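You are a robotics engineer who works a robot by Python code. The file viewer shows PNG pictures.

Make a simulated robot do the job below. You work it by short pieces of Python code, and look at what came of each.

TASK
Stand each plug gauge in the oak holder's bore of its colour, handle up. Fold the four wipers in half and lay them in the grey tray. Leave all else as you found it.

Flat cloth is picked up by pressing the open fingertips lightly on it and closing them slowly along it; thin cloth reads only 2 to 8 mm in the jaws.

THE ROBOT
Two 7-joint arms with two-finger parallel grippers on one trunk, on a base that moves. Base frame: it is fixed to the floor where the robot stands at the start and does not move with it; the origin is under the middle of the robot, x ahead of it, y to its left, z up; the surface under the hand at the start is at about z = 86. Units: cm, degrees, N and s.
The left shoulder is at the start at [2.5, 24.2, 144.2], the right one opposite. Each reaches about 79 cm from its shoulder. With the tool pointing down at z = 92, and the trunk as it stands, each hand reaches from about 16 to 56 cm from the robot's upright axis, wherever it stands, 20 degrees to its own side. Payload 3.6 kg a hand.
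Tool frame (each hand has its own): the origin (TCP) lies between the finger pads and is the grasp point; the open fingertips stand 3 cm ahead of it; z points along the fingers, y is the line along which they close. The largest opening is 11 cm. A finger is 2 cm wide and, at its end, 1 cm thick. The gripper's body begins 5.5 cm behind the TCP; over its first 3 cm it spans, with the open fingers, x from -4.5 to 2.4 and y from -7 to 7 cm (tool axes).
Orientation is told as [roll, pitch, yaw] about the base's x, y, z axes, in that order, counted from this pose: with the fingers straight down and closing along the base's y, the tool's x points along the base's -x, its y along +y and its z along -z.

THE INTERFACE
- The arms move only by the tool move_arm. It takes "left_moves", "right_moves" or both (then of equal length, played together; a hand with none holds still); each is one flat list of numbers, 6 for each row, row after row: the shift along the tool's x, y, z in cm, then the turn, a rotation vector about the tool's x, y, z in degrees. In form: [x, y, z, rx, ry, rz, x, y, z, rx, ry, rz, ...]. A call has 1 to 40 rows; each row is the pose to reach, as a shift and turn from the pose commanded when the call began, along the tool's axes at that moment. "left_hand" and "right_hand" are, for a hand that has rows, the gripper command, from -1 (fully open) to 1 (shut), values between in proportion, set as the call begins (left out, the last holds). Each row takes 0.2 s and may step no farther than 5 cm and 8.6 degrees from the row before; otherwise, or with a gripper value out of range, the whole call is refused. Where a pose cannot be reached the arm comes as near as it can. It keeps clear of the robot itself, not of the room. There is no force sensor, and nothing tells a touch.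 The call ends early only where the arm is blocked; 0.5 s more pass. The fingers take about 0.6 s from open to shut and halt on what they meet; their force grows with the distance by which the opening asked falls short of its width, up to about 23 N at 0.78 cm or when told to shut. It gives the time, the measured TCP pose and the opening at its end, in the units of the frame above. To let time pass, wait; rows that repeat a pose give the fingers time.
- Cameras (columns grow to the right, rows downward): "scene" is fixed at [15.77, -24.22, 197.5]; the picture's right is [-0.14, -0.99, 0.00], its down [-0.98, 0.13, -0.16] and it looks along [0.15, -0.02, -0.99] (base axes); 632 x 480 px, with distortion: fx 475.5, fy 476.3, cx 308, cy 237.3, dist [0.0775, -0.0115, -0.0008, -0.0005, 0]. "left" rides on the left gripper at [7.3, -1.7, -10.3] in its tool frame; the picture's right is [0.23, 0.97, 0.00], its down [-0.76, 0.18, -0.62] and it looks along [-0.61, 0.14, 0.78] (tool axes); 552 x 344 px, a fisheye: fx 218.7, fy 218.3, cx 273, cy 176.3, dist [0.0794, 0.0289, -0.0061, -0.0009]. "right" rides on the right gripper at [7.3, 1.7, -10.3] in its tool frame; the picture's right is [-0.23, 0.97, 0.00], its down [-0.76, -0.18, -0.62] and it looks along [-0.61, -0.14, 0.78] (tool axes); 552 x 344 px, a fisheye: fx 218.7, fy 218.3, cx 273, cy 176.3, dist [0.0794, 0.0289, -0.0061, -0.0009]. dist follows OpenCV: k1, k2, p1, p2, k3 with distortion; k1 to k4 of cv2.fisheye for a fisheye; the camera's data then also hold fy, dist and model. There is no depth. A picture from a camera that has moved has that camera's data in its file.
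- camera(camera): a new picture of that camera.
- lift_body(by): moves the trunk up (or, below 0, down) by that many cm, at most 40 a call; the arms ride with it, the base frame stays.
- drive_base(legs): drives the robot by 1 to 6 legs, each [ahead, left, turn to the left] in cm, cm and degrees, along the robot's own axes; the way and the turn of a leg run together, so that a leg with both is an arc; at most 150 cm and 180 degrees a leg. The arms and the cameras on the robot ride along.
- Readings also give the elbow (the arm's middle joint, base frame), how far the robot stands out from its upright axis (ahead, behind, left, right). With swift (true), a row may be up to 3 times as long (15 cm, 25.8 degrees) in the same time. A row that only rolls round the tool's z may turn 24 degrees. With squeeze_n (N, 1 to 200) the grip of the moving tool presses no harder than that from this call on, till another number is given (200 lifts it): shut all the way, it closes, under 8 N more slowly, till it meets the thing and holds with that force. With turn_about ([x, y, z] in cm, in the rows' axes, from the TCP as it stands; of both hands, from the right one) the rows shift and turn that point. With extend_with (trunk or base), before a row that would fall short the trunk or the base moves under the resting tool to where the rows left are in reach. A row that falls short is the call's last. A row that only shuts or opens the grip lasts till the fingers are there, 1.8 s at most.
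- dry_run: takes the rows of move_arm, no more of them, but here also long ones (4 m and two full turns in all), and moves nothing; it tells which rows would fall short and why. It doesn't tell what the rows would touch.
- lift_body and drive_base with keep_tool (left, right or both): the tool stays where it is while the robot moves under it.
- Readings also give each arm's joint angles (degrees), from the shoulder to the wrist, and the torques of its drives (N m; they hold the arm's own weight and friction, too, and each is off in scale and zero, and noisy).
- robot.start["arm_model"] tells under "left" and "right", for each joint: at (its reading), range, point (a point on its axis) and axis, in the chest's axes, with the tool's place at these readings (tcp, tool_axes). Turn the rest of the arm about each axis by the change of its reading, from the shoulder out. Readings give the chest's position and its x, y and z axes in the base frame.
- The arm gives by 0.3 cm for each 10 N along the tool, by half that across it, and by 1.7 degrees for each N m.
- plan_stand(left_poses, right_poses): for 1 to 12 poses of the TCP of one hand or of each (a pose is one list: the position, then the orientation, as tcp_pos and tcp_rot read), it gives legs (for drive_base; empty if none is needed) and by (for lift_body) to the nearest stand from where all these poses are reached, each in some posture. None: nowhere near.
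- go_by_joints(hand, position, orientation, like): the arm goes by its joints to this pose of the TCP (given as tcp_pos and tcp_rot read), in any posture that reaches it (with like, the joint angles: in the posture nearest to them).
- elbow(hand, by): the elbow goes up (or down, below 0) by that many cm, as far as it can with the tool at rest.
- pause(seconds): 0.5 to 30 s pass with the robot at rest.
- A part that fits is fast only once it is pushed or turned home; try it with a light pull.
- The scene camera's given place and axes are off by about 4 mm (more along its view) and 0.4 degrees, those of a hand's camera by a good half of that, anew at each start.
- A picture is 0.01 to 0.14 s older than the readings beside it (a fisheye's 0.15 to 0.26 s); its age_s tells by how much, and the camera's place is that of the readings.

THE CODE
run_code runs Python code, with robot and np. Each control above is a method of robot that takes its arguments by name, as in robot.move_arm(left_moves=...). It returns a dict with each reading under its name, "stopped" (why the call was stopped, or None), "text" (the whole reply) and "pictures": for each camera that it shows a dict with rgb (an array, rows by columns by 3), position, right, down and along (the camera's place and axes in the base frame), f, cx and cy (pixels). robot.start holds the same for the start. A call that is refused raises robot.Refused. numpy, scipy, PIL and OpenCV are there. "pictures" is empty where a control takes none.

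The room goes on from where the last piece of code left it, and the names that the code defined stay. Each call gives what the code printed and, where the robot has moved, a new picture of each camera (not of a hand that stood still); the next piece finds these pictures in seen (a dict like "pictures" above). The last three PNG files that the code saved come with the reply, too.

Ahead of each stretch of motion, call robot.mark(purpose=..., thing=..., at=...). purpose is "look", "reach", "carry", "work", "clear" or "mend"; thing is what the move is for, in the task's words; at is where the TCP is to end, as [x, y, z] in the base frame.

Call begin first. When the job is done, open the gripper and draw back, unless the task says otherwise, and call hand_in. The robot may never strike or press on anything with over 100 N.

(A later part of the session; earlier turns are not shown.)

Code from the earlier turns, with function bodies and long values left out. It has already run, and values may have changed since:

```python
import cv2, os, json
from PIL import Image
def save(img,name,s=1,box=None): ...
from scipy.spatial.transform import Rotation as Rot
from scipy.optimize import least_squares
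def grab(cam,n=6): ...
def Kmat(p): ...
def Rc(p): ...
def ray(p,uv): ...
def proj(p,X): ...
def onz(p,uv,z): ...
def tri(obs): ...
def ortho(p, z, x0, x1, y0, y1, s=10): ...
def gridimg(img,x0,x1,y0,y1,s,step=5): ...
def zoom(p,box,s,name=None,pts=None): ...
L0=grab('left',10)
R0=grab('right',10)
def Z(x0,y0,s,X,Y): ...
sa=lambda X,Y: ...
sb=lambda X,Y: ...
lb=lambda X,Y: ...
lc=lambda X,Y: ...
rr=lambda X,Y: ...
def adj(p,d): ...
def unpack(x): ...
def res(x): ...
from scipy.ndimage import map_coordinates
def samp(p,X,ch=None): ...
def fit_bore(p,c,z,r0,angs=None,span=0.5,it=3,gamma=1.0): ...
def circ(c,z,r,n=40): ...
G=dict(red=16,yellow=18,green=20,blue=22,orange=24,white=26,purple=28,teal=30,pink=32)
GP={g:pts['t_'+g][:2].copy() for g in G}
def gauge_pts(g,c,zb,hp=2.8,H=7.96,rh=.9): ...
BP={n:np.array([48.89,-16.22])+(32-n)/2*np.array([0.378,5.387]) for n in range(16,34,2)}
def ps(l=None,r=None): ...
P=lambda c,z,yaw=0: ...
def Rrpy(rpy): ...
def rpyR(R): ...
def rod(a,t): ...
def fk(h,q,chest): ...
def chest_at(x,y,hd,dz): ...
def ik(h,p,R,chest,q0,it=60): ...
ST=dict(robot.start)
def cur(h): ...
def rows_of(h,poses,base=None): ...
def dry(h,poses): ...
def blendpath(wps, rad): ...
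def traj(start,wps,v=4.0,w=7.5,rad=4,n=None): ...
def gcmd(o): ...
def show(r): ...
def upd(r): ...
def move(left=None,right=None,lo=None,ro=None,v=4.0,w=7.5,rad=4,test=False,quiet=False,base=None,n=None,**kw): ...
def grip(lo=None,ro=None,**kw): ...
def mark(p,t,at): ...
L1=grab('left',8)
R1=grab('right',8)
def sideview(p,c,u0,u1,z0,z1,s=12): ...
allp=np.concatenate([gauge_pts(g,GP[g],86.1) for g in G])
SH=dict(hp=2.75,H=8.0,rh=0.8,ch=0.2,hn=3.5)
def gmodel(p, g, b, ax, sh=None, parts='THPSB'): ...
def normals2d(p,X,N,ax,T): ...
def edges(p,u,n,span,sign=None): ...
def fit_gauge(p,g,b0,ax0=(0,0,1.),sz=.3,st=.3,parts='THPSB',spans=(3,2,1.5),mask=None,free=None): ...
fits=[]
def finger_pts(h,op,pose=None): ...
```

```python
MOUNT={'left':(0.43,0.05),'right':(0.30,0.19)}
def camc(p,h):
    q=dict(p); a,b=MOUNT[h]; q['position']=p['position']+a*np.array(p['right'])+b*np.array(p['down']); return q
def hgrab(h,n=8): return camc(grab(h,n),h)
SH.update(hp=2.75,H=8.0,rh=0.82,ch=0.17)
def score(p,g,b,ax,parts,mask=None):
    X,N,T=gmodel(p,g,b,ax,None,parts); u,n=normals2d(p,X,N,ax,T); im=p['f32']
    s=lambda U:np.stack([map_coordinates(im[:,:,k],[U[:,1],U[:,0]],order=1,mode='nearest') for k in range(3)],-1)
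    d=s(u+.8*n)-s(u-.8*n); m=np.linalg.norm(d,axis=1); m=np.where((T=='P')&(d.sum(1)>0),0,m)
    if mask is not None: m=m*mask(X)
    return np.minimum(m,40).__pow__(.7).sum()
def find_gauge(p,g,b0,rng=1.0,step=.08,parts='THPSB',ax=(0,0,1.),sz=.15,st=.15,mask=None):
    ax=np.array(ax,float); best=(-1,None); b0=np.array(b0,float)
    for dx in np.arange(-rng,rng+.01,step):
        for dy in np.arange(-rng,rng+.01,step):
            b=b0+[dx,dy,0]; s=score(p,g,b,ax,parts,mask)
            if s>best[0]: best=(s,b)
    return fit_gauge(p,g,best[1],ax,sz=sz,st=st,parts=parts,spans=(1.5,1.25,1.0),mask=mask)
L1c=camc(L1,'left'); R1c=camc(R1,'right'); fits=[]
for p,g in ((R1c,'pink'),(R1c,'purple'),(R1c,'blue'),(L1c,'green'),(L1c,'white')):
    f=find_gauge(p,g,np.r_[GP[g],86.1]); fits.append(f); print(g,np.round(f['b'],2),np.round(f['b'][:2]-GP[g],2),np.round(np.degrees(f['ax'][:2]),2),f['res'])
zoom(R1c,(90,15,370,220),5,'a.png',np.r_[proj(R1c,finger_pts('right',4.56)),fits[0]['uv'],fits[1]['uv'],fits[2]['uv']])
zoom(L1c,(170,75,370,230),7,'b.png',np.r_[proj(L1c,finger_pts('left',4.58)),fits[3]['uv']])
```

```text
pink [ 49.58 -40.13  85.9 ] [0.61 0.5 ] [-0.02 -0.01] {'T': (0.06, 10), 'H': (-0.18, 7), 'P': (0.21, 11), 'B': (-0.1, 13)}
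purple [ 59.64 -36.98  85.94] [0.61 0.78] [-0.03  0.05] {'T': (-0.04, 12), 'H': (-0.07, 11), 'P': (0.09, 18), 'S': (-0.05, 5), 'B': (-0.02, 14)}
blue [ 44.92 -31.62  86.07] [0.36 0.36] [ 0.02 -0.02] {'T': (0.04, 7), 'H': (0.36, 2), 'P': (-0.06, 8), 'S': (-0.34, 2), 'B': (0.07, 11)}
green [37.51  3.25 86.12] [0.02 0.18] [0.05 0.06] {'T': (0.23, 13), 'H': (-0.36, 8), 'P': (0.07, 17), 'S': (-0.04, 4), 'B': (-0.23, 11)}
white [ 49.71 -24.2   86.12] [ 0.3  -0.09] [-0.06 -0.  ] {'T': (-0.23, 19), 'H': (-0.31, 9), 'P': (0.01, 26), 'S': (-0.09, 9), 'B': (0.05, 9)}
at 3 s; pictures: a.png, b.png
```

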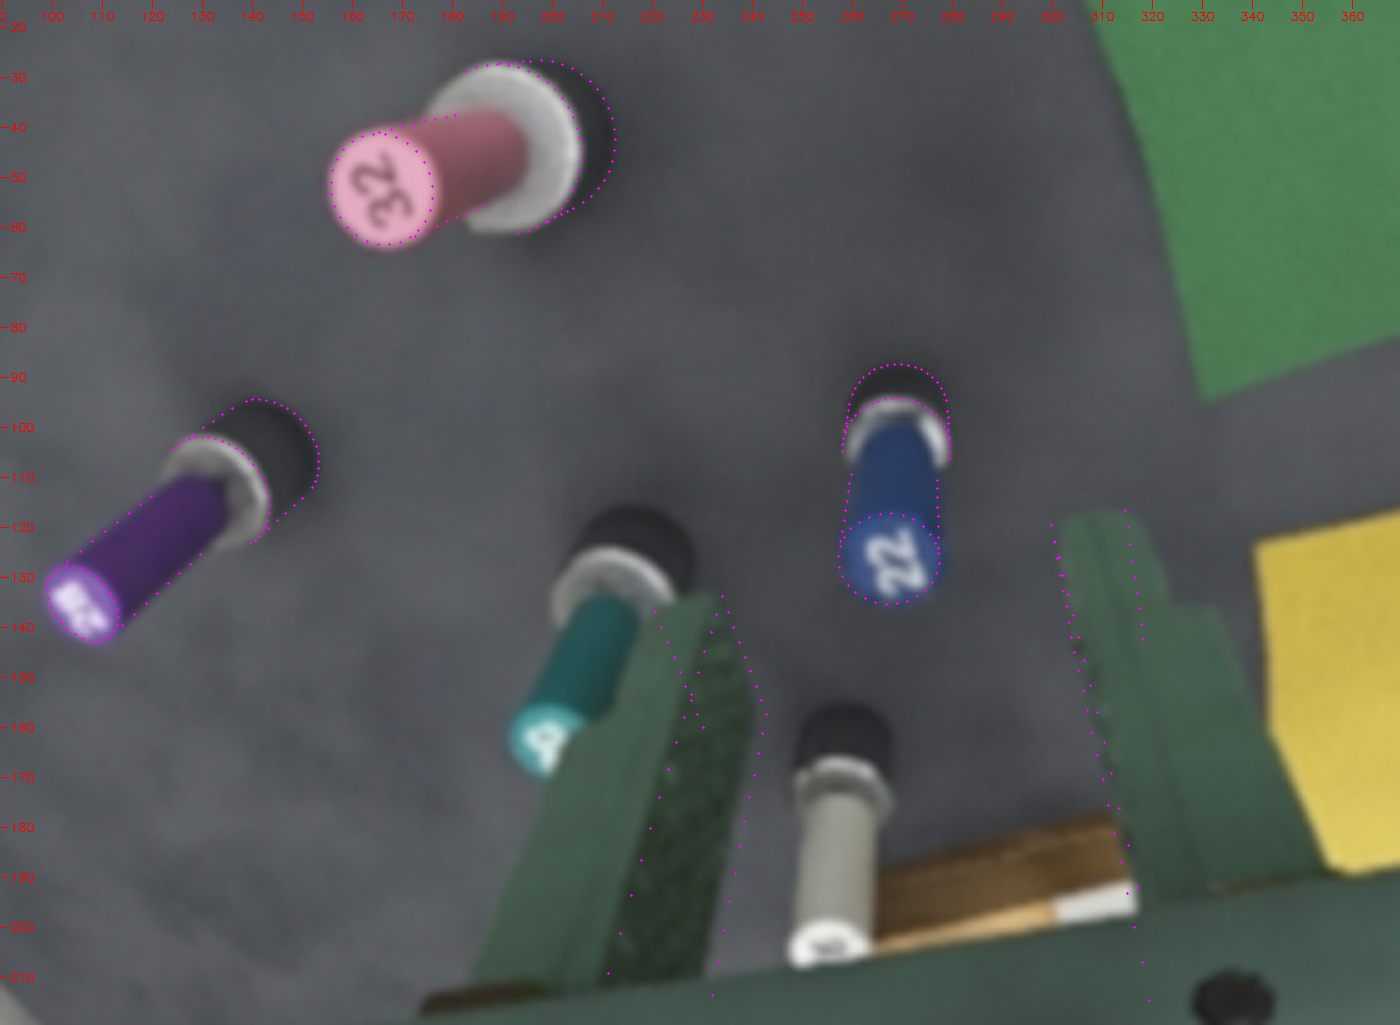

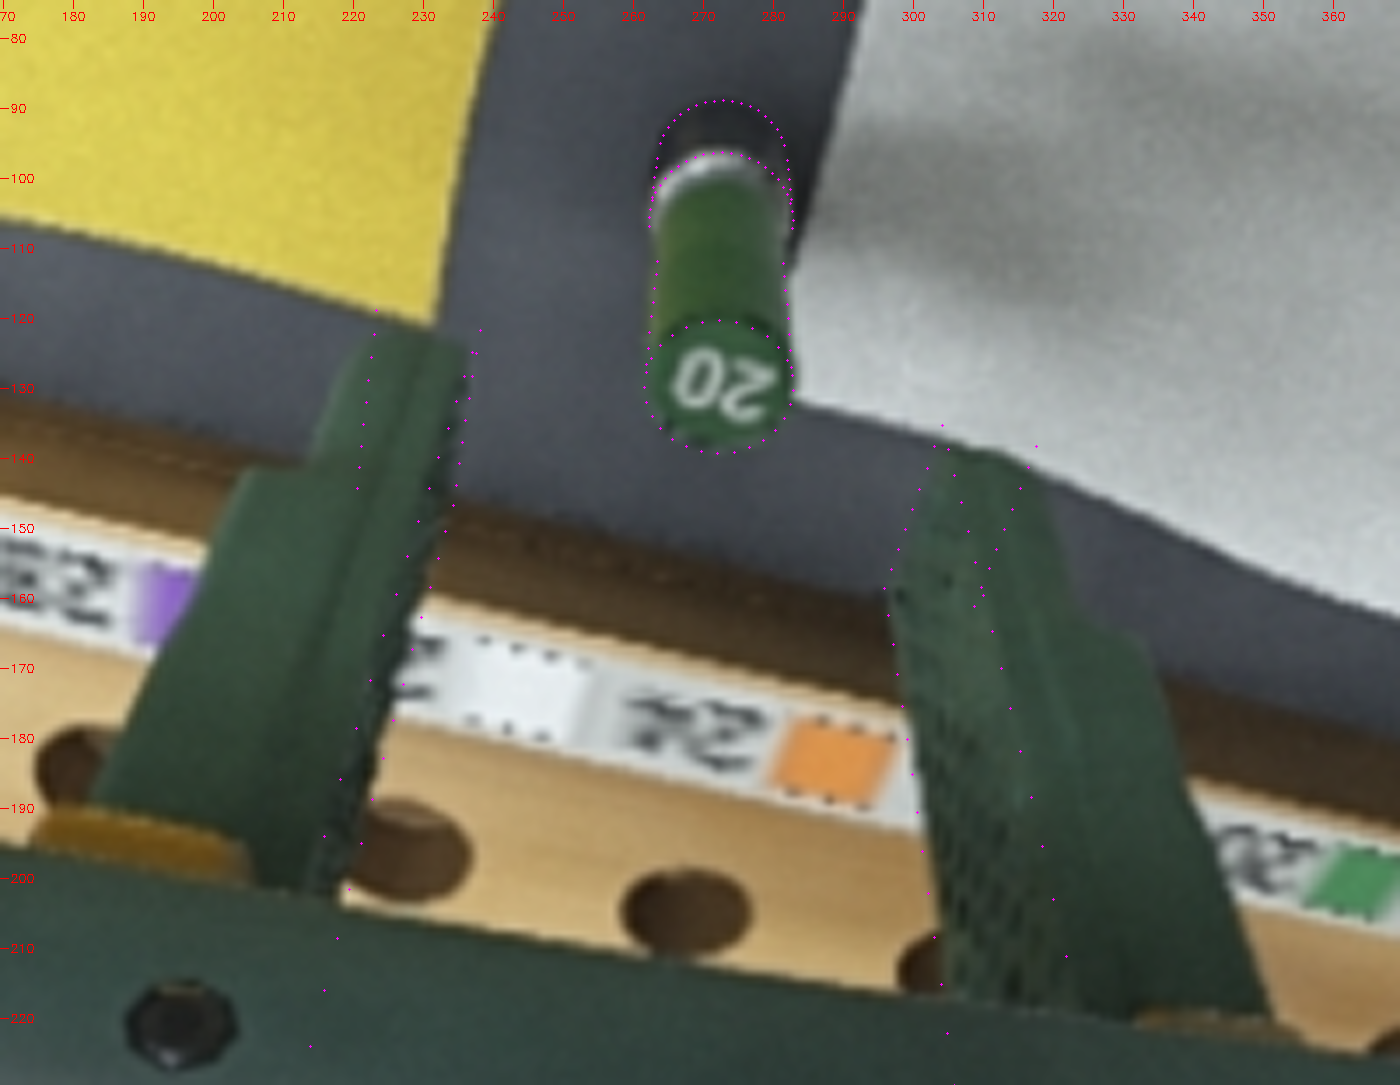

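```python
ZG=93.3
mark('reach','green and blue plug gauges',[37.51,3.25,ZG])
r=move(left=[([37.51,3.25,96.5],[0,0,0]),([37.51,3.25,ZG],[0,0,0])],right=[([44.92,-31.62,97],[0,0,82]),([44.92,-31.62,ZG],[0,0,82])],v=2.2,rad=2)
r=grip(lo=0,ro=0,squeeze_n=15)
L2=hgrab('left'); R2=hgrab('right')
fl=find_gauge(L2,'green',[37.51,3.25,86.1],rng=.4,parts='TPSB'); fr=find_gauge(R2,'blue',[44.92,-31.62,86.1],rng=.4,parts='TPSB')
for f in (fl,fr): print(np.round(f['b'],2),np.round(np.degrees(f['ax'][:2]),2),f['res'])
zoom(L2,(200,80,350,230),7,'a.png',fl['uv']); zoom(R2,(190,80,340,230),7,'b.png',fr['uv'])
```

```text
t=4.4 stopped: None
  left [37.46, 3.32, 93.31] [-0.1, 0.0, 0.1] open 4.58 q [44.3, 11.0, -83.5, 73.1, 72.6, -88.8, 91.6] el [24.2, 27.3, 121.9]
  right [44.88, -31.67, 93.27] [0.1, -0.1, 81.9] open 4.56 q [22.7, 2.4, 11.5, 65.7, 144.3, 106.2, 53.0] el [16.8, -26.1, 116.41]
t=6.7 stopped: None
  left [37.53, 3.28, 93.31] [0.2, 0.0, 0.1] open 1.66 q [44.4, 10.7, -83.5, 72.8, 72.7, -89.2, 91.9] el [24.2, 27.1, 121.91]
  right [44.89, -31.66, 93.32] [0.2, -0.1, 81.9] open 1.66 q [22.7, 2.4, 11.5, 65.8, 144.2, 106.5, 52.8] el [16.8, -26.1, 116.41]
[37.63  3.27 86.04] [-0.02  0.64] {'T': (-0.08, 12), 'P': (0.11, 18), 'S': (-0.2, 7), 'B': (-0.04, 15)}
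[ 44.88 -31.71  86.18] [-0.01  0.01] {'T': (-0.03, 7), 'P': (-0.08, 9), 'S': (-0.22, 4), 'B': (0.02, 9)}
at 7 s; pictures: scene, right, left, a.png, b.png
```

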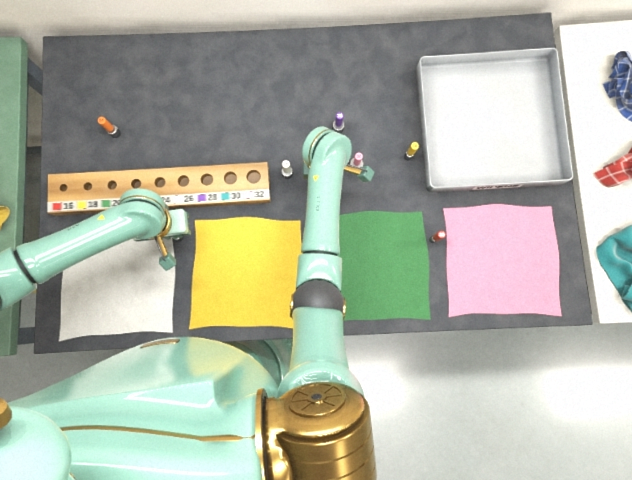

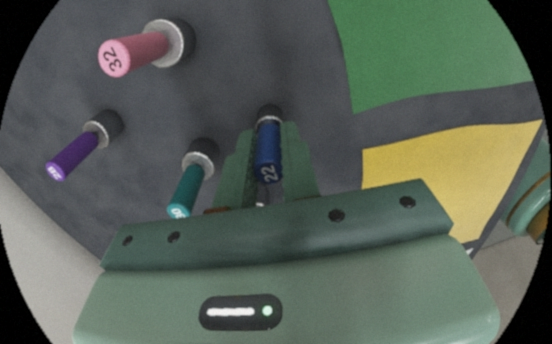

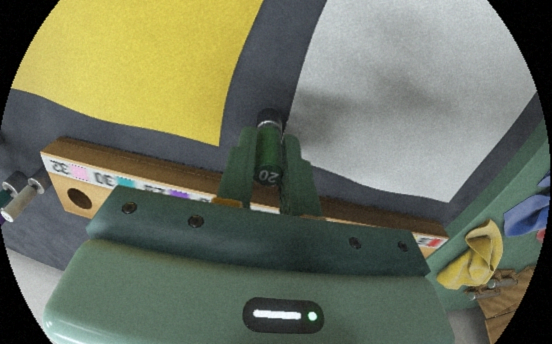

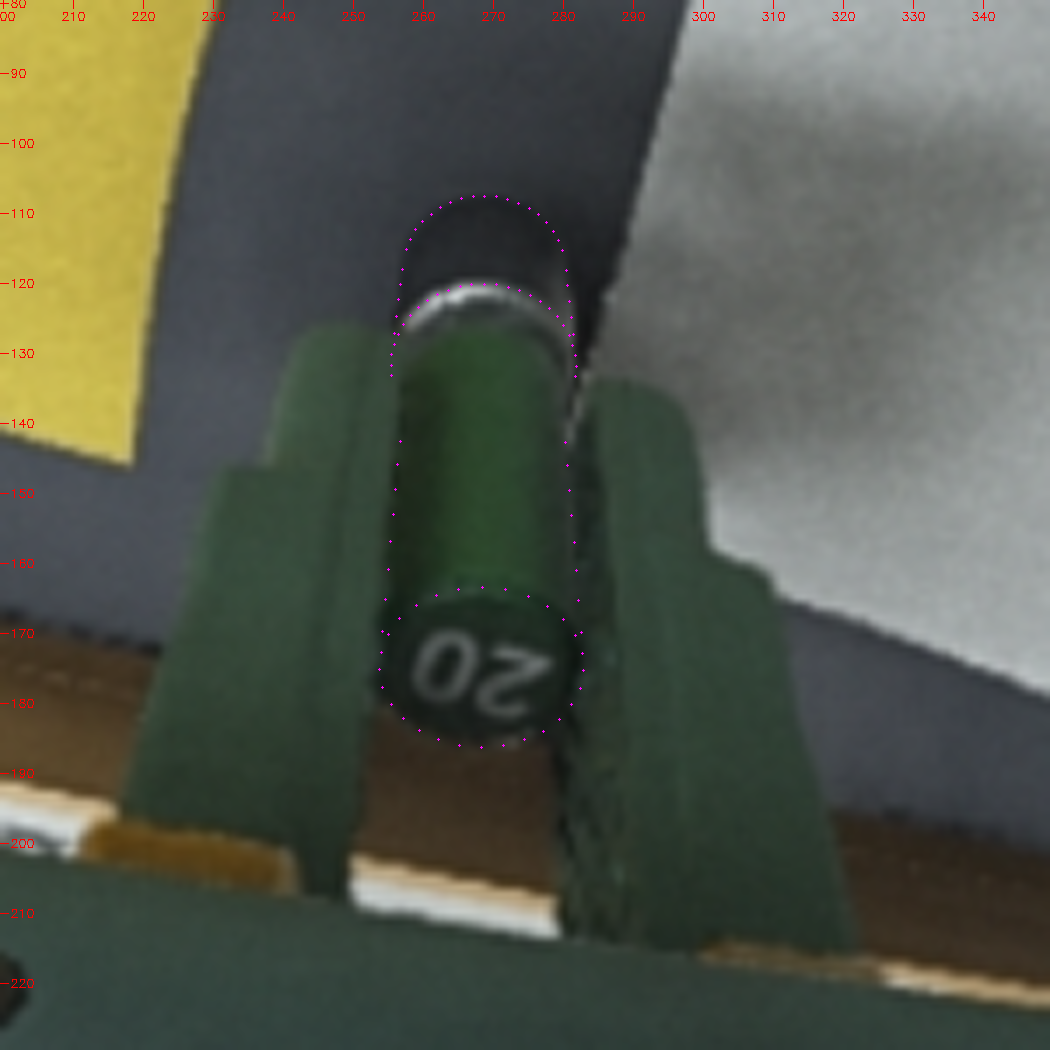

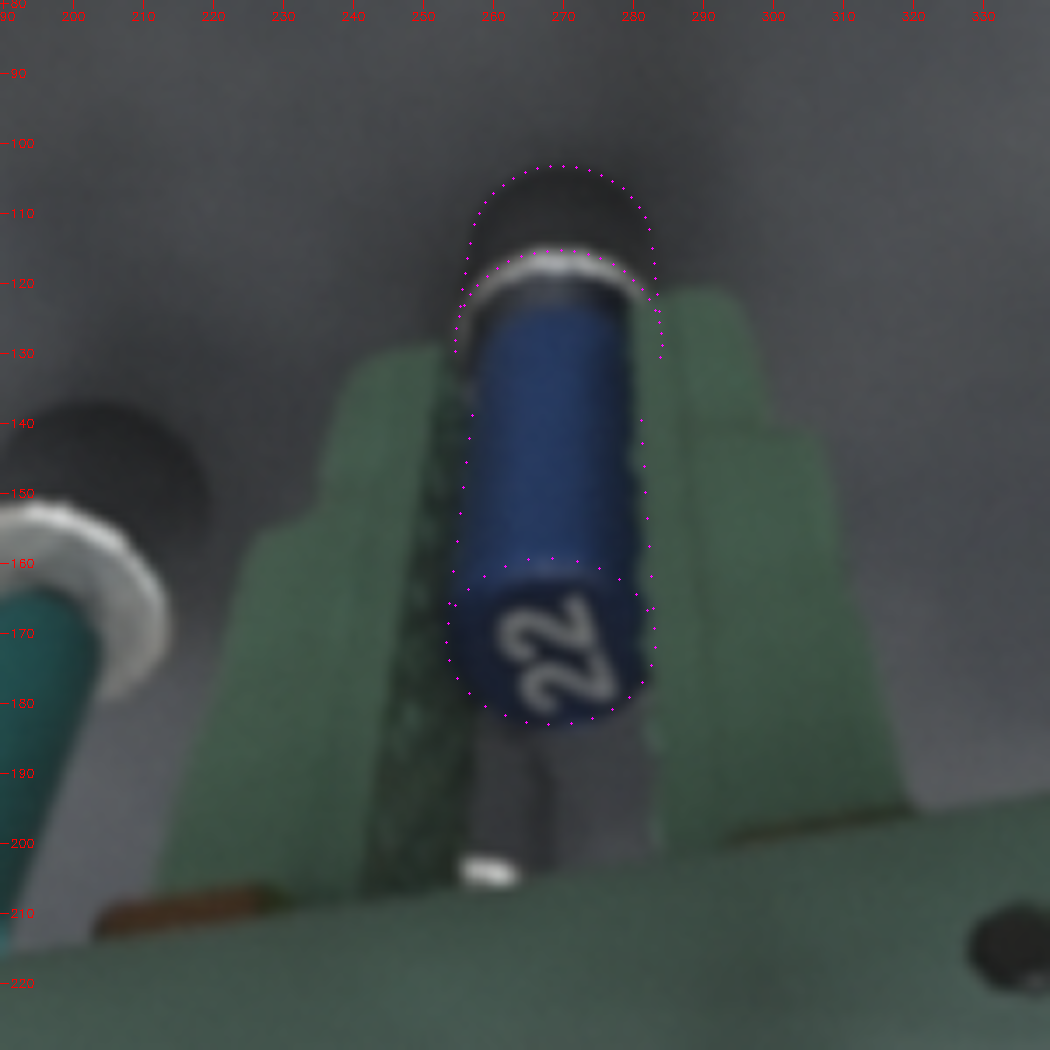

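```python
def intool(h,f):
    p0,R=cur(h); return dict(b=R.T@(f['b']-p0),ax=R.T@f['ax'])
def inworld(h,t):
    p0,R=cur(h); return p0+R@t['b'],R@t['ax']
HELD={'left':intool('left',fl),'right':intool('right',fr)}; print(HELD)
mark('carry','green plug gauge',[51.15,16.2,97.9])
r=move(left=[([37.5,3.3,100],[0,0,0]),([51.1,16.2,100.5],[0,0,0]),([51.1,16.2,97.9],[0,0,0])],
       right=[([44.9,-31.66,103],[0,0,70]),([42,-30.6,110.6],[0,0,0])],v=3.5,rad=3.5)
L3=hgrab('left',10); S3=grab('scene',8)
b,ax=inworld('left',HELD['left']); fl=find_gauge(L3,'green',b,rng=.24,parts='TPSB',ax=ax); print(b,fl['b'],np.degrees(fl['ax'][:2]),fl['res'])
zoom(L3,(130,50,410,230),6,'a.png',np.r_[fl['uv'],proj(L3,np.concatenate([circ(BP[n],89.5,n/20+.05) for n in BP]))])
```

```text
{'left': {'b': array([-0.1026621 , -0.03147793,  7.27464379]), 'ax': array([ 3.75155534e-04,  1.46746375e-02, -9.99892251e-01])}, 'right': {'b': array([ 0.05808693, -0.02491818,  7.13761255]), 'ax': array([-0.00181854,  0.0037261 , -0.9999914 ])}}
t=10.0 stopped: None
  left [51.16, 16.22, 97.83] [0.2, 0.0, 0.1] open 1.66 q [54.0, 16.1, -72.7, 52.9, 83.5, -87.5, 61.7] el [27.6, 30.1, 126.51]
  right [41.99, -30.58, 110.73] [-0.2, 0.0, -0.2] open 1.66 q [22.4, 23.1, -9.3, 101.6, 133.6, 164.2, 120.4] el [15.79, -36.0, 118.51]
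[51.26267256 16.2140947  90.55529065] [51.2696893  16.17279222 90.54294568] [-0.02518854  0.61414587] {'T': (-0.19, 8), 'P': (0.2, 13), 'S': (-0.23, 3), 'B': (-0.07, 14)}
at 10 s; pictures: scene, right, left, a.png
```

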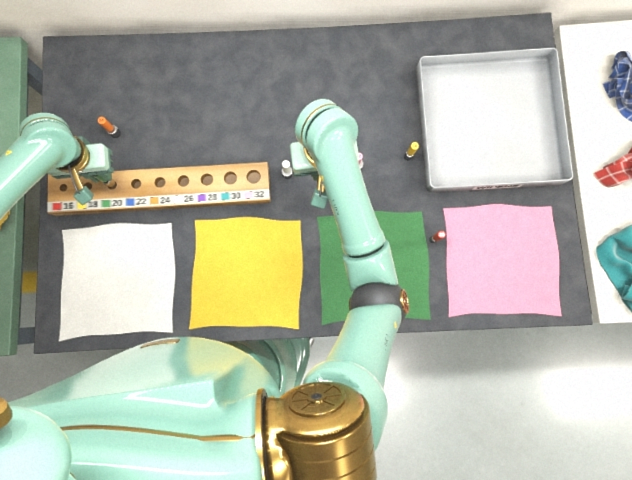

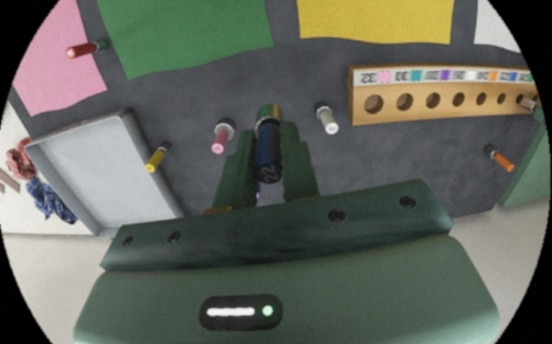

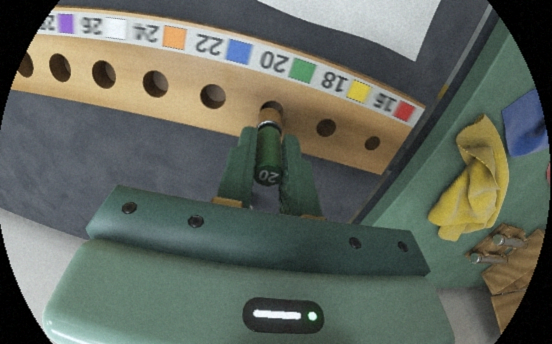

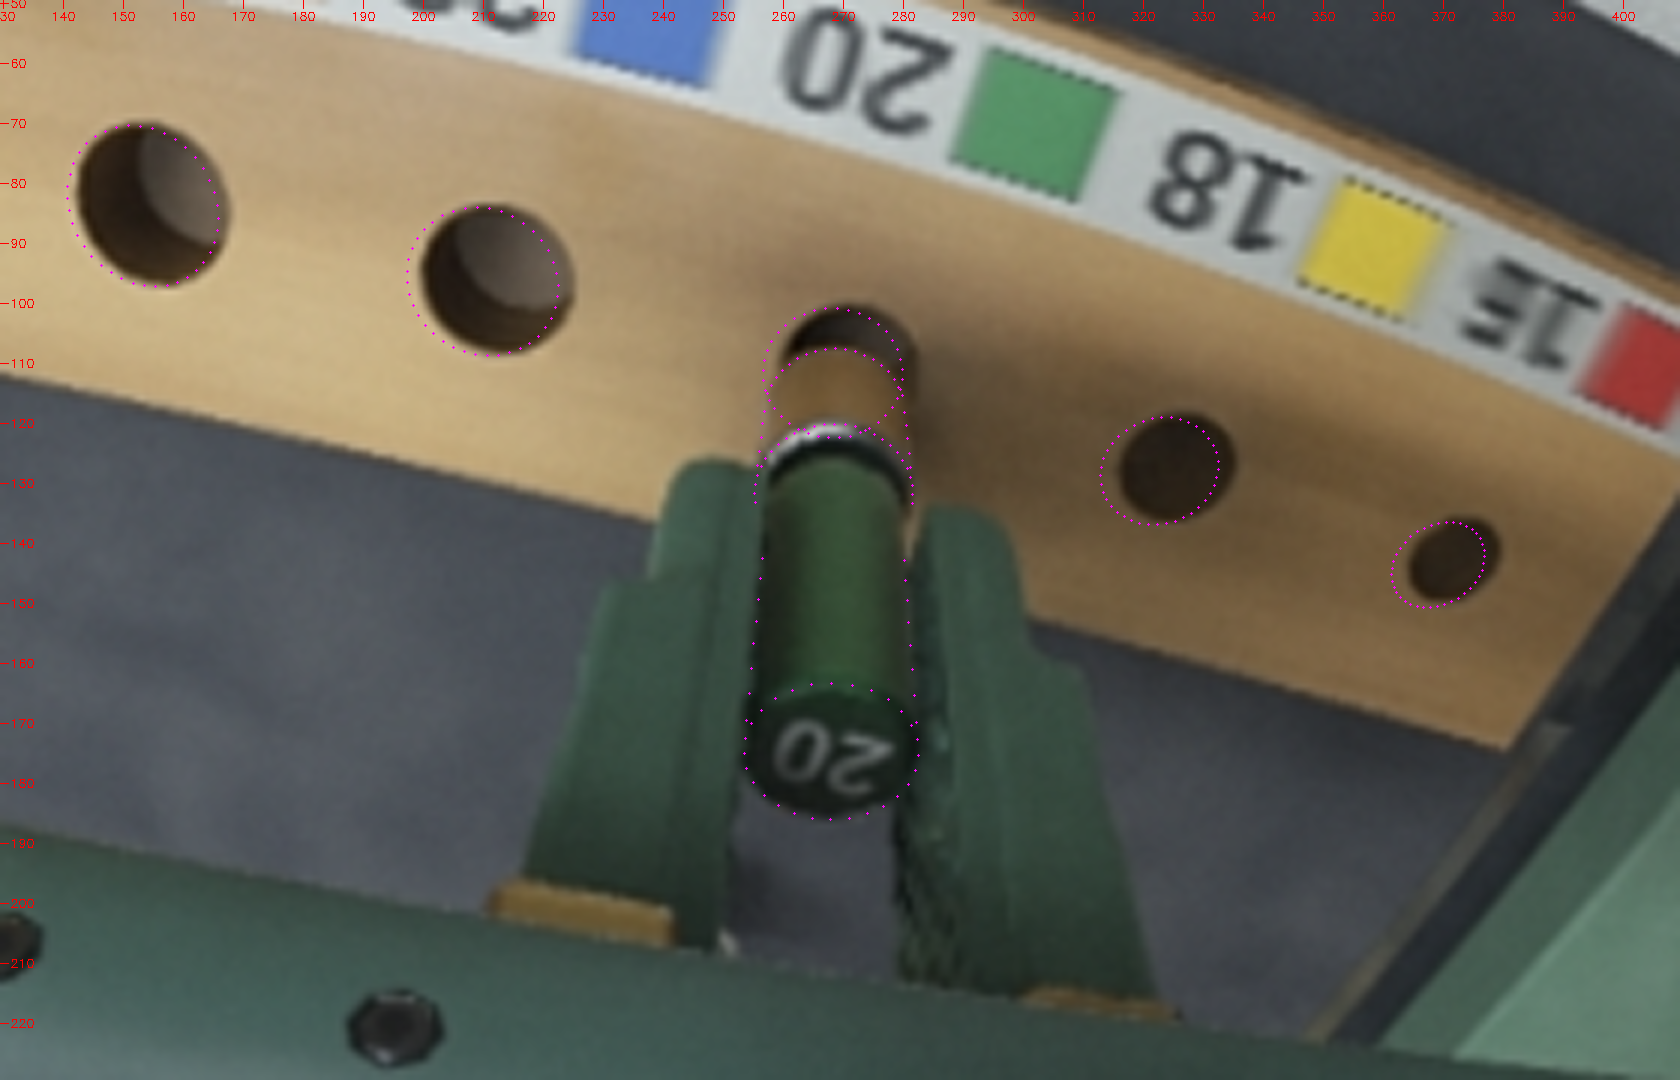

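```python
HC=BP[24].copy(); HYAW=np.degrees(np.arctan2(5.387,.378))
def bore_c(n,v): 
    a=np.radians(HYAW+v[3]); return np.r_[HC+v[:2]+(24-n)/2*5.4*np.array([np.cos(a),np.sin(a)]),89.5+v[2]]
def in_hand_mask(p,h,u):
    # true where the pixel is not covered by the gripper or the held gauge
    q=dict(p); p0,R=cur(h); ok=np.ones(len(u),bool)
    op=ST[h+'_opening']/2
    polys=[[[x_,y_,z_] for x_ in(-1.2,1.2) for y_ in(-op-1.4,op+1.4) for z_ in(3.2,1)]+[[x_,y_,-5] for x_ in(-1.3,1.3) for y_ in(-op-2.4,op+2.4)]+[[x_,y_,1.4] for x_ in(-1.3,1.3) for y_ in(-op-2.1,op+2.1)]]
    for P_ in polys:
        hull=cv2.convexHull(proj(p,p0+np.array(P_)@R.T).astype(np.float32))
        ok&=np.array([cv2.pointPolygonTest(hull,(float(a),float(b)),True)<-1.5 for a,b in u])
    line={'left':lambda U:U[:,1]<185+(U[:,0]-118)*.155-4,'right':lambda U:U[:,1]<226-(U[:,0]-120)*.158-4}[h](u)|((u[:,0]<100)&(u[:,1]<215))|((u[:,0]>440)&(u[:,1]<190))
    return ok&line&(np.hypot(u[:,0]-275,u[:,1]-172)<262)&(u[:,1]>3)
def fit_holder(p,h,ns,occl=(),v0=None,rng=.8,ex0=.04):
    A=np.radians(np.arange(0,360,8)); Nn=np.c_[np.cos(A),np.sin(A),0*A]
    def model(v): return np.concatenate([bore_c(n,v)+(n/20+ex0+v[4])*Nn for n in ns])
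    N=np.tile(Nn,(len(ns),1)); T=np.array(['R']*len(N)); idn=np.repeat(ns,len(A)); v=np.zeros(7) if v0 is None else np.array(v0,float)
    def vis(u):
        ok=in_hand_mask(p,h,u)
        for uv in occl:
            hull=cv2.convexHull(uv.astype(np.float32)); ok&=np.array([cv2.pointPolygonTest(hull,(float(a),float(b)),True)<-2 for a,b in u])
        return ok
    u,n=normals2d(p,model(v),N,np.array([0,0,1.]),T); ok=vis(u); gray=p['f32'][:,:,:2].mean(2); best=(-1e9,v)
    for dx in np.arange(-rng,rng+.01,.1):
        for dy in np.arange(-rng,rng+.01,.1):
            w=v.copy(); w[:2]+=[dx,dy]; U=proj(p,model(w))[ok]
            s=np.clip(map_coordinates(gray,(U+n[ok]).T[::-1],order=1)-map_coordinates(gray,(U-n[ok]).T[::-1],order=1),-10,40).sum()
            if s>best[0]: best=(s,w)
    v=best[1]; c0=p['position']
    def P_(v): return proj(p,(model(v)-c0)@Rot.from_rotvec(np.radians([v[5],v[6],0])).as_matrix().T+c0)
    for span in (2.5,1.5,1.25):
        X=(model(v)-c0)@Rot.from_rotvec(np.radians([v[5],v[6],0])).as_matrix().T+c0
        u,n=normals2d(p,X,N,np.array([0,0,1.]),T); E,m=edges(p,u,n,span,np.ones(len(u))); w=np.clip(m/.04,0,1)*vis(u)
        s=least_squares(lambda v:np.r_[w*((P_(v)-E)*n).sum(1)/.6,v[2]/.4,v[3]/2,v[4]/.05,v[5:]/.3],v,loss='cauchy'); v=s.x
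    rr_=((P_(v)-E)*n).sum(1); Rr=Rot.from_rotvec(np.radians([v[5],v[6],0])).as_matrix()
    return dict(v=v,c={k:(bore_c(k,v)-c0)@Rr.T+c0 for k in range(16,34,2)},up=Rr[:,2],uv=P_(v)[w>.3],rms={k:(round(float(np.sqrt(np.mean(rr_[(idn==k)&(w>.3)]**2))),2),int(((idn==k)&(w>.3)).sum())) for k in ns if ((idn==k)&(w>.3)).any()})
fh=fit_holder(L3,'left',[16,18,20,22,24,26,28],[fl['uv']]); print(np.round(fh['v'],3),fh['rms']); print(fh['c'][20],fl['b'],fh['c'][20]-fl['b'])
zoom(L3,(200,80,350,190),10,'a.png',np.r_[fl['uv'],fh['uv']]); zoom(L3,(235,90,305,150),16,'b.png')
```

```text
[-0.112  0.378  0.08   0.193  0.024 -0.391 -0.054] {16: (0.13, 42), 18: (0.1, 39), 20: (0.13, 19), 22: (0.09, 38), 24: (0.11, 40), 26: (0.11, 42), 28: (0.08, 40)}
[51.02690144 16.35453122 89.57621519] [51.2696893  16.17279222 90.54294568] [-0.24278786  0.181739   -0.96673049]
at 10 s; pictures: a.png, b.png
```

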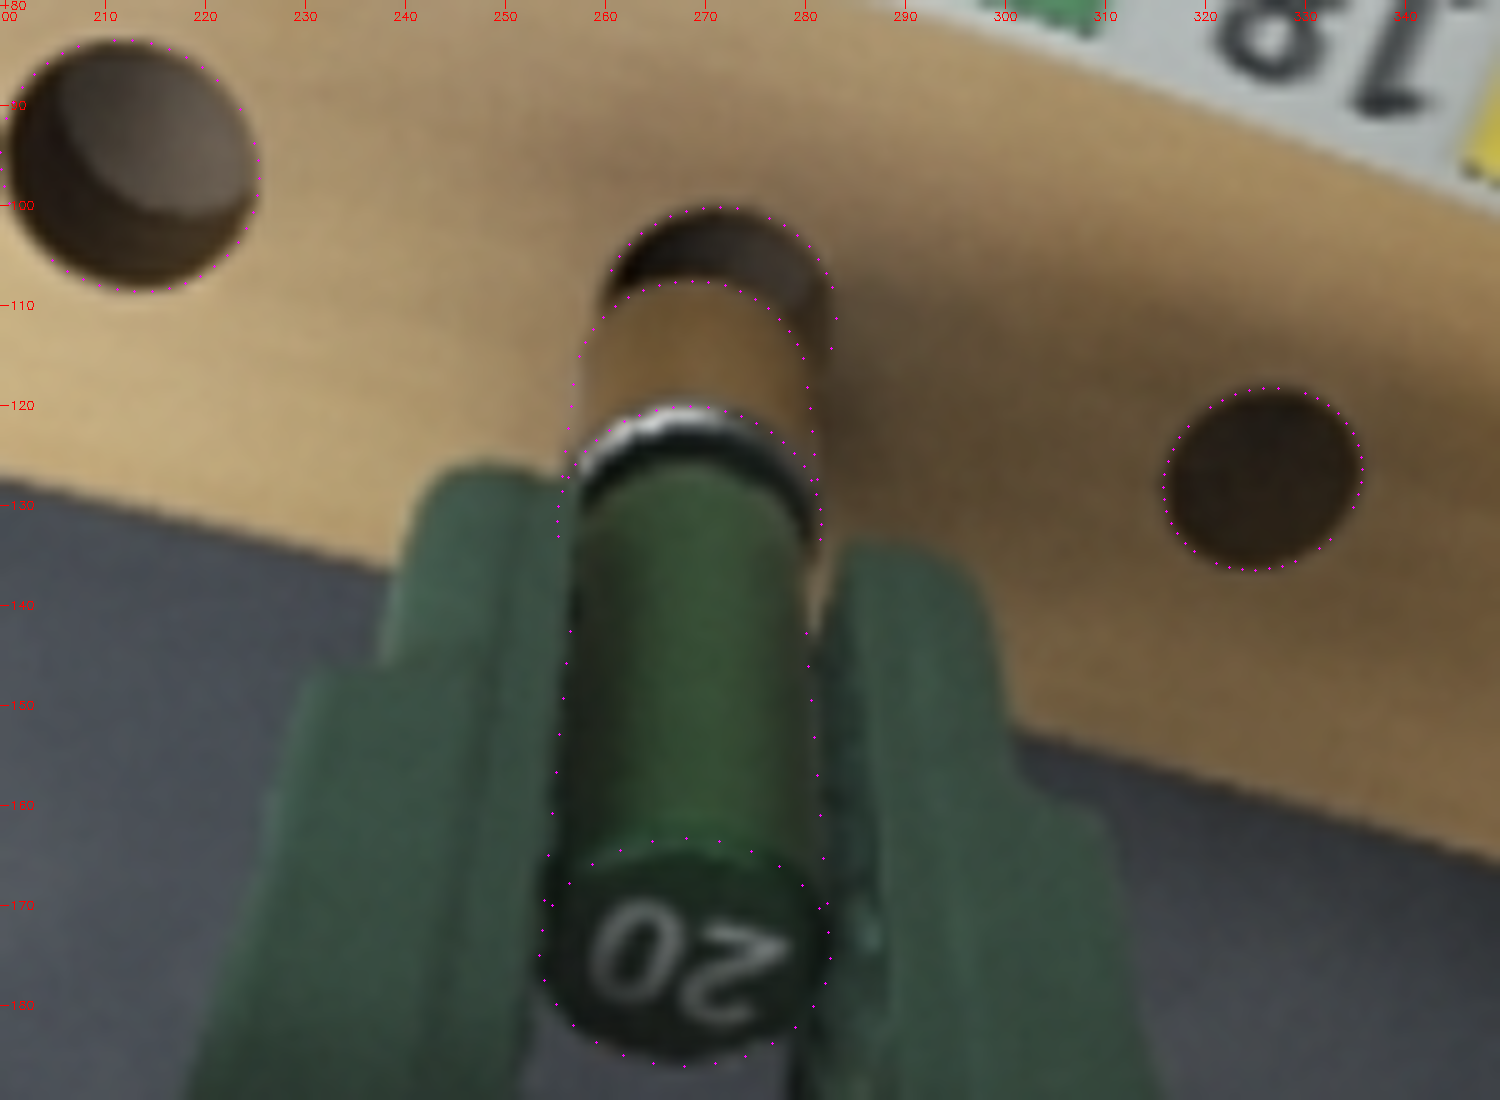

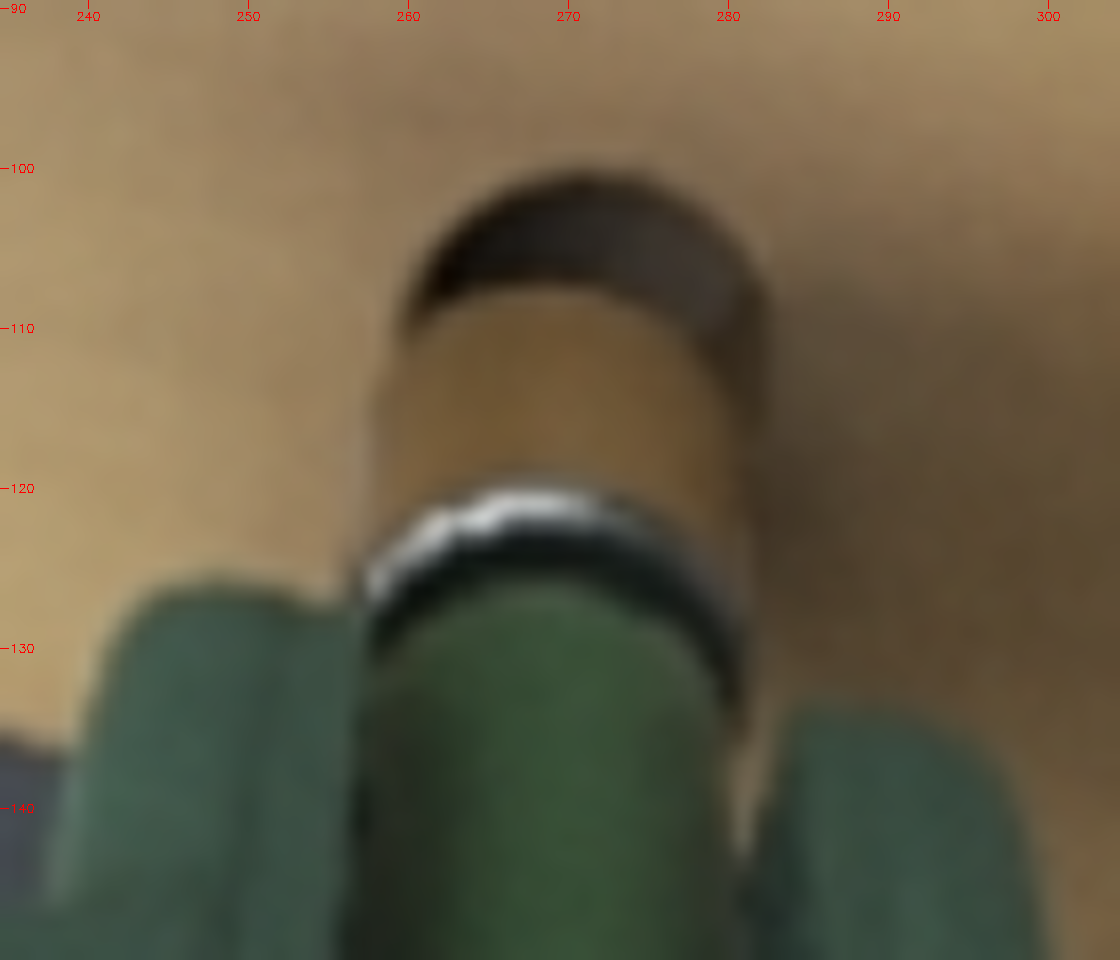

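```python
def insert(h,g,fg,fh,depth=1.95):
    p0,R=cur(h); d=fh['c'][G[g]]-fg['b']; print('corr',np.round(d,3))
    a=p0+[d[0],d[1],min(0,d[2]+.55)]; b=p0+[d[0],d[1],d[2]]; e=p0+[d[0],d[1],d[2]-depth]
    poses=[(p0+(a-p0)*[.7,.7,.5],R),(a,R),(b+[0,0,.1],R),(b+[0,0,-.4],R),(b+[0,0,-1.05],R),(b+[0,0,-1.6],R),(e,R)]
    mark('carry',g+' plug gauge',e)
    r=upd(robot.move_arm(**{h+'_moves':rows_of(h,poses)})); show(r); print('aim',np.round(e,2)); return r
def check_in(h,g,fg_t,ns,v0,box=(190,70,350,200)):
    p=hgrab(h,8); b,ax=inworld(h,fg_t); f=fit_gauge(p,g,b,ax,sz=.3,st=.5,parts='TP',spans=(2.5,1.5,1))
    fh=fit_holder(p,h,ns,[f['uv']],v0=v0,rng=.2); print('holder',np.round(fh['v'],2),'gauge-bore',np.round(f['b']-fh['c'][G[g]],2),'slip',np.round(f['b']-b,2))
    zoom(p,box,8,'a.png',np.r_[f['uv'],fh['uv']]); return p
tl=intool('left',fl)
r=insert('left','green',fl,fh)
L4=check_in('left','green',tl,[16,18,22,24,26],fh['v'])
```

```text
corr [-0.243  0.182 -0.967]
t=12.0 stopped: None
  left [50.93, 16.38, 94.99] [0.1, 0.0, 0.1] open 1.66 q [52.3, 13.1, -72.6, 45.7, 80.9, -82.2, 56.5] el [27.3, 28.61, 125.58]
  right [41.99, -30.57, 110.68] [-0.2, 0.0, -0.1] open 1.66 q [22.4, 23.0, -9.3, 101.6, 133.6, 164.1, 120.3] el [15.8, -35.89, 118.41]
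aim [50.92 16.4  94.91]
holder [-0.18  0.39  0.11  0.19  0.03 -0.44 -0.06] gauge-bore [ 0.09 -0.03 -1.89] slip [0.01 0.03 0.02]
at 12 s; pictures: scene, left, a.png
```

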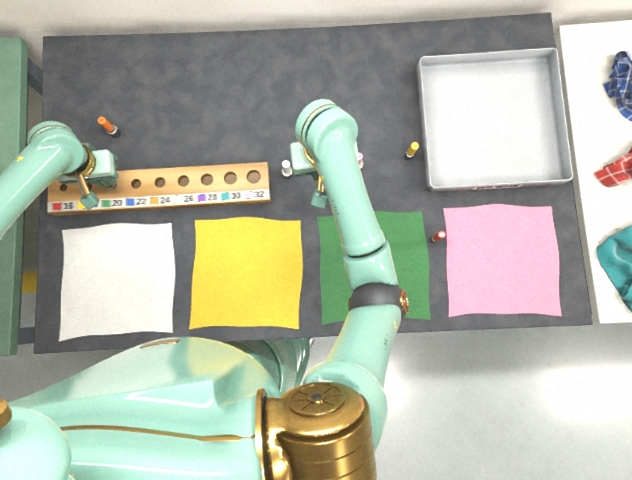

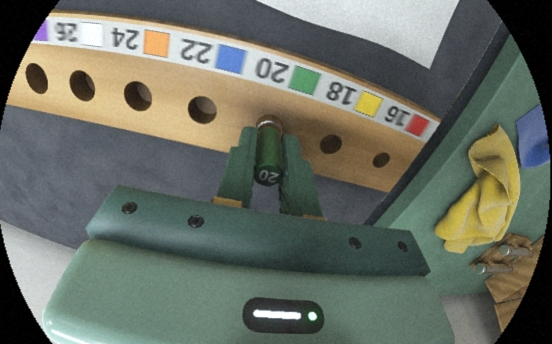

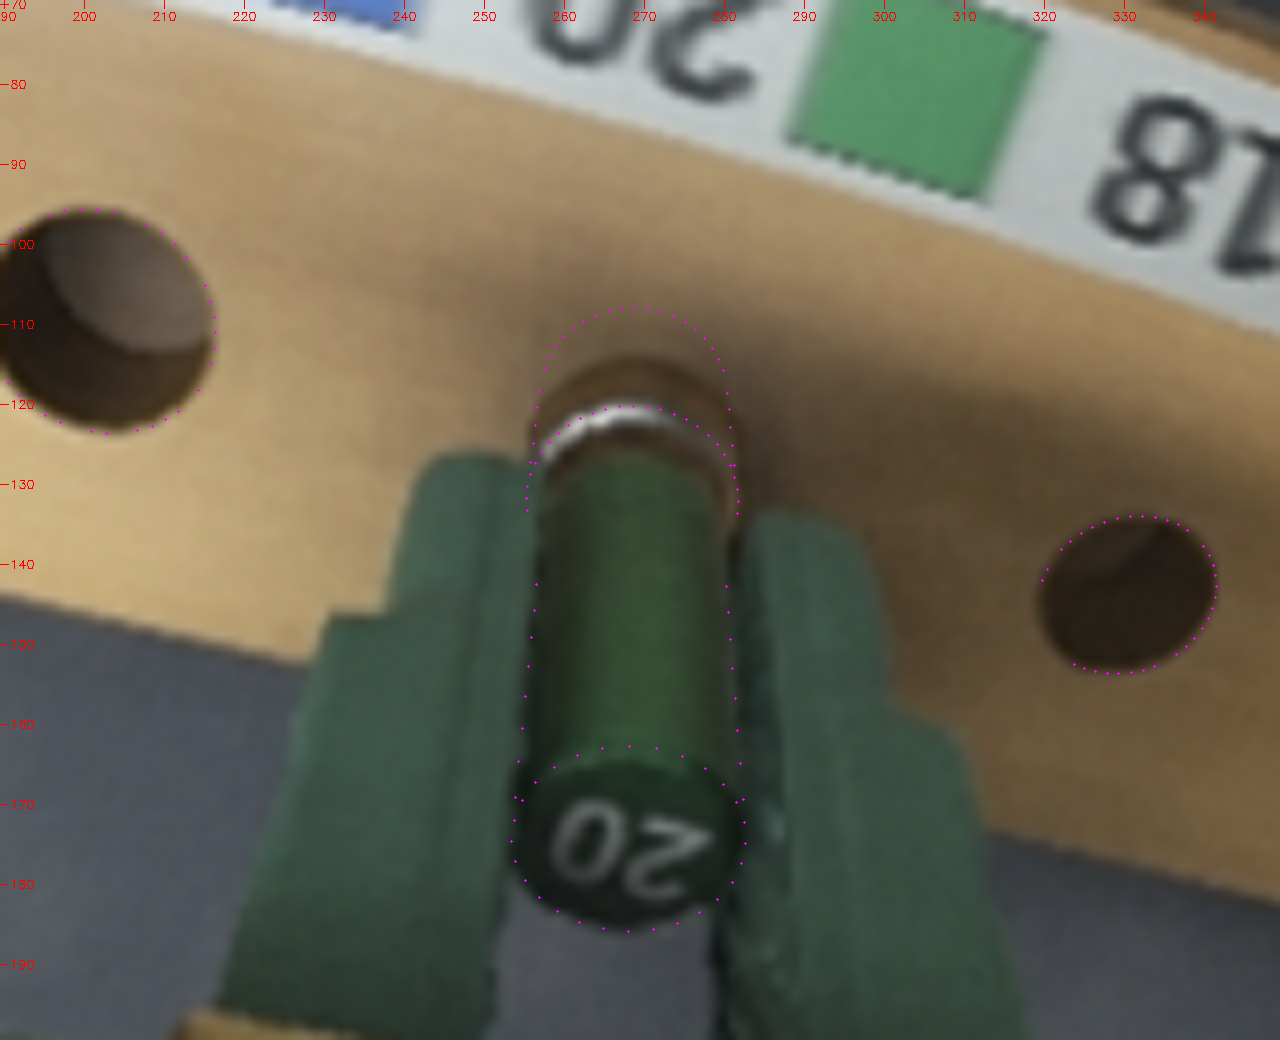

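```python
p0,R=cur('left')
mark('clear','green plug gauge',[30,26,108])
r=grip(lo=3.8)
r=move(left=[(p0+[0,0,8.5],R),([30,26,108],[0,0,0])],rad=3.5)
# reach of the right arm after the turn
ch=chest_at(0,0,50,-12); q=np.array(ST['right_joint angles'])
for nm,pt,yw in [('b22',np.r_[BP[22],98],30),('mid',[45,-20,103],0),('red',np.r_[GP['red'],93.3],-20),('mid',[45,-20,103],10),('b16',np.r_[BP[16],94.7],30),('mid',[45,-20,103],0),('yel',np.r_[GP['yellow'],93.3],0),('mid',[45,-20,103],0),('b18',np.r_[BP[18],94.7],30),('or',np.r_[GP['orange'],93.3],30),('b24',np.r_[BP[24],94.7],20),('pur',np.r_[GP['purple'],93.3],0),('b32',np.r_[BP[32],103],0)]:
    q,e,el=ik('right',np.array(pt,float),Rrpy([0,0,yw]),ch,q); print(nm,np.round(q),round(e,2),np.round(el))
```

```text
t=12.5 stopped: None
  left [50.84, 16.38, 94.91] [0.2, 0.0, 0.1] open 3.74 q [52.2, 13.2, -72.7, 45.8, 80.9, -82.1, 56.5] el [27.3, 28.61, 125.58]
  right [41.97, -30.57, 110.68] [-0.2, 0.0, -0.1] open 1.66 q [22.4, 23.0, -9.3, 101.6, 133.6, 164.1, 120.3] el [15.8, -35.89, 118.41]
t=14.9 stopped: None
  left [30.03, 26.17, 108.09] [-0.1, -0.1, 0.0] open 3.74 q [44.5, 61.9, -73.3, 126.2, 88.7, -98.9, 93.5] el [15.01, 50.41, 132.42]
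  right [41.95, -30.55, 110.69] [-0.2, 0.0, -0.1] open 1.66 q [22.4, 23.0, -9.3, 101.5, 133.6, 164.1, 120.3] el [15.8, -35.89, 118.41]
b22 [ 19.  23.  -6. 103. 133. 164. 138.] 0.0 [ 37. -12. 106.]
mid [-37.  29.  53. 137. 163. 160. 151.] 0.0 [ 24. -36. 110.]
red [-34.   7. 110.  87. 163. 132.  97.] 0.0 [ 14. -32. 108.]
mid [-37.  28.  53. 137. 160. 163. 138.] 0.01 [ 24. -35. 110.]
b16 [ 42.   3.  -9.  61. 143. 127. 161.] 0.0 [ 36.   3. 111.]
mid [-37.  29.  53. 137. 164. 160. 151.] 0.0 [ 24. -36. 110.]
yel [-26.  33.  93.  66. 163. 123.  99.] 0.0 [ 28. -35. 110.]
mid [-37.  28.  53. 137. 160. 163. 148.] 0.01 [ 24. -36. 110.]
b18 [ 33.  11. -12.  77. 145. 137. 158.] 0.01 [ 37.  -3. 108.]
or [ 44.  17.   1.  51. 152. 117. 149.] 0.0 [ 42.  -2. 113.]
b24 [  8.  26.  -0. 108. 148. 149. 158.] 0.01 [ 35. -17. 105.]
pur [-16.  34.  67.  79. 163. 129. 122.] 0.0 [ 31. -31. 108.]
b32 [-28.  36.  44. 130. 159. 163. 153.] 0.0 [ 29. -34. 110.]
at 15 s; pictures: scene, left
```

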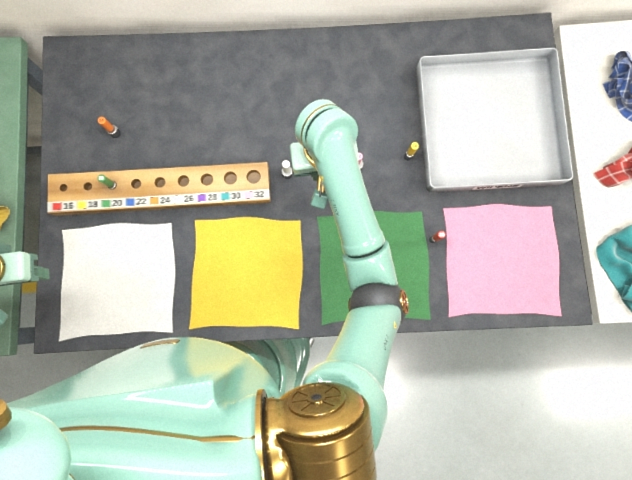

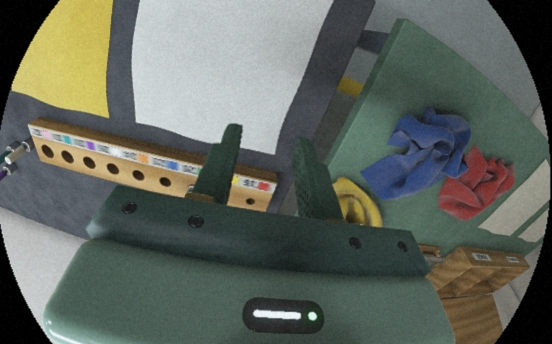

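```python
mark('carry','blue plug gauge',[50.8,10.7,101.7])
r=upd(robot.drive_base(legs=[[0,0,48]])); show(r); print(r['robot x, y, heading'],r['chest position'])
r=upd(robot.lift_body(by=-9)); show(r); print(r['text'])
L5=hgrab('left',8); R5=hgrab('right',10); S5=grab('scene',6)
zoom(L5,(0,0,552,344),3,'a.png'); zoom(R5,(0,0,552,344),3,'b.png')
```

```text
t=17.6 stopped: None
  left [1.07, 39.85, 108.05] [0.0, 0.0, 47.5] open 3.74 q [44.6, 61.7, -73.3, 125.9, 88.9, -99.0, 93.4] el [-27.01, 45.1, 132.4]
  right [50.92, 10.27, 110.66] [-0.2, 0.0, 47.4] open 1.66 q [22.4, 23.0, -9.3, 101.6, 133.6, 164.1, 120.3] el [37.2, -12.6, 118.4]
[-0.24, 0.2, 47.3] [0.39, 0.38, 144.25]
t=19.2 stopped: None
  left [1.13, 39.87, 99.13] [-0.1, -0.1, 47.4] open 3.74 q [45.5, 62.7, -73.6, 127.8, 88.2, -98.9, 94.5] el [-26.8, 45.7, 123.5]
  right [50.94, 10.26, 101.76] [-0.2, -0.1, 47.3] open 1.66 q [22.7, 25.0, -10.2, 103.9, 136.4, 163.7, 122.9] el [37.99, -13.1, 109.5]
clock: 19.2
left_tcp_pos: [1.13, 39.87, 99.13]
left_tcp_rot: [-0.1, -0.1, 47.4]
left_opening: 3.74
left_joint angles: [45.5, 62.7, -73.6, 127.8, 88.2, -98.9, 94.5]
left_joint torques: [9.29, 4.34, 4.86, 2.97, -0.06, 0.09, -0.15]
left_elbow: [-26.8, 45.7, 123.5]
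right_tcp_pos: [50.94, 10.26, 101.76]
right_tcp_rot: [-0.2, -0.1, 47.3]
right_opening: 1.66
right_joint angles: [22.7, 25.0, -10.2, 103.9, 136.4, 163.7, 122.9]
right_joint torques: [10.18, 4.34, 3.22, 4.9, -0.18, 0.04, -0.01]
right_elbow: [37.99, -13.1, 109.5]
trunk travel left (down, up): [-46.6, 29.7]
robot x, y, heading: [-0.24, 0.2, 47.3]
stands out: [48.0, 32.0, 57.0, 44.0]
chest position: [0.98, 1.07, 135.26]
chest axes: [[0.6755, 0.7363, -0.0401], [-0.7369, 0.676, 0.0], [0.0271, 0.0295, 0.9992]]
at 19 s; pictures: scene, right, left, a.png, b.png
```

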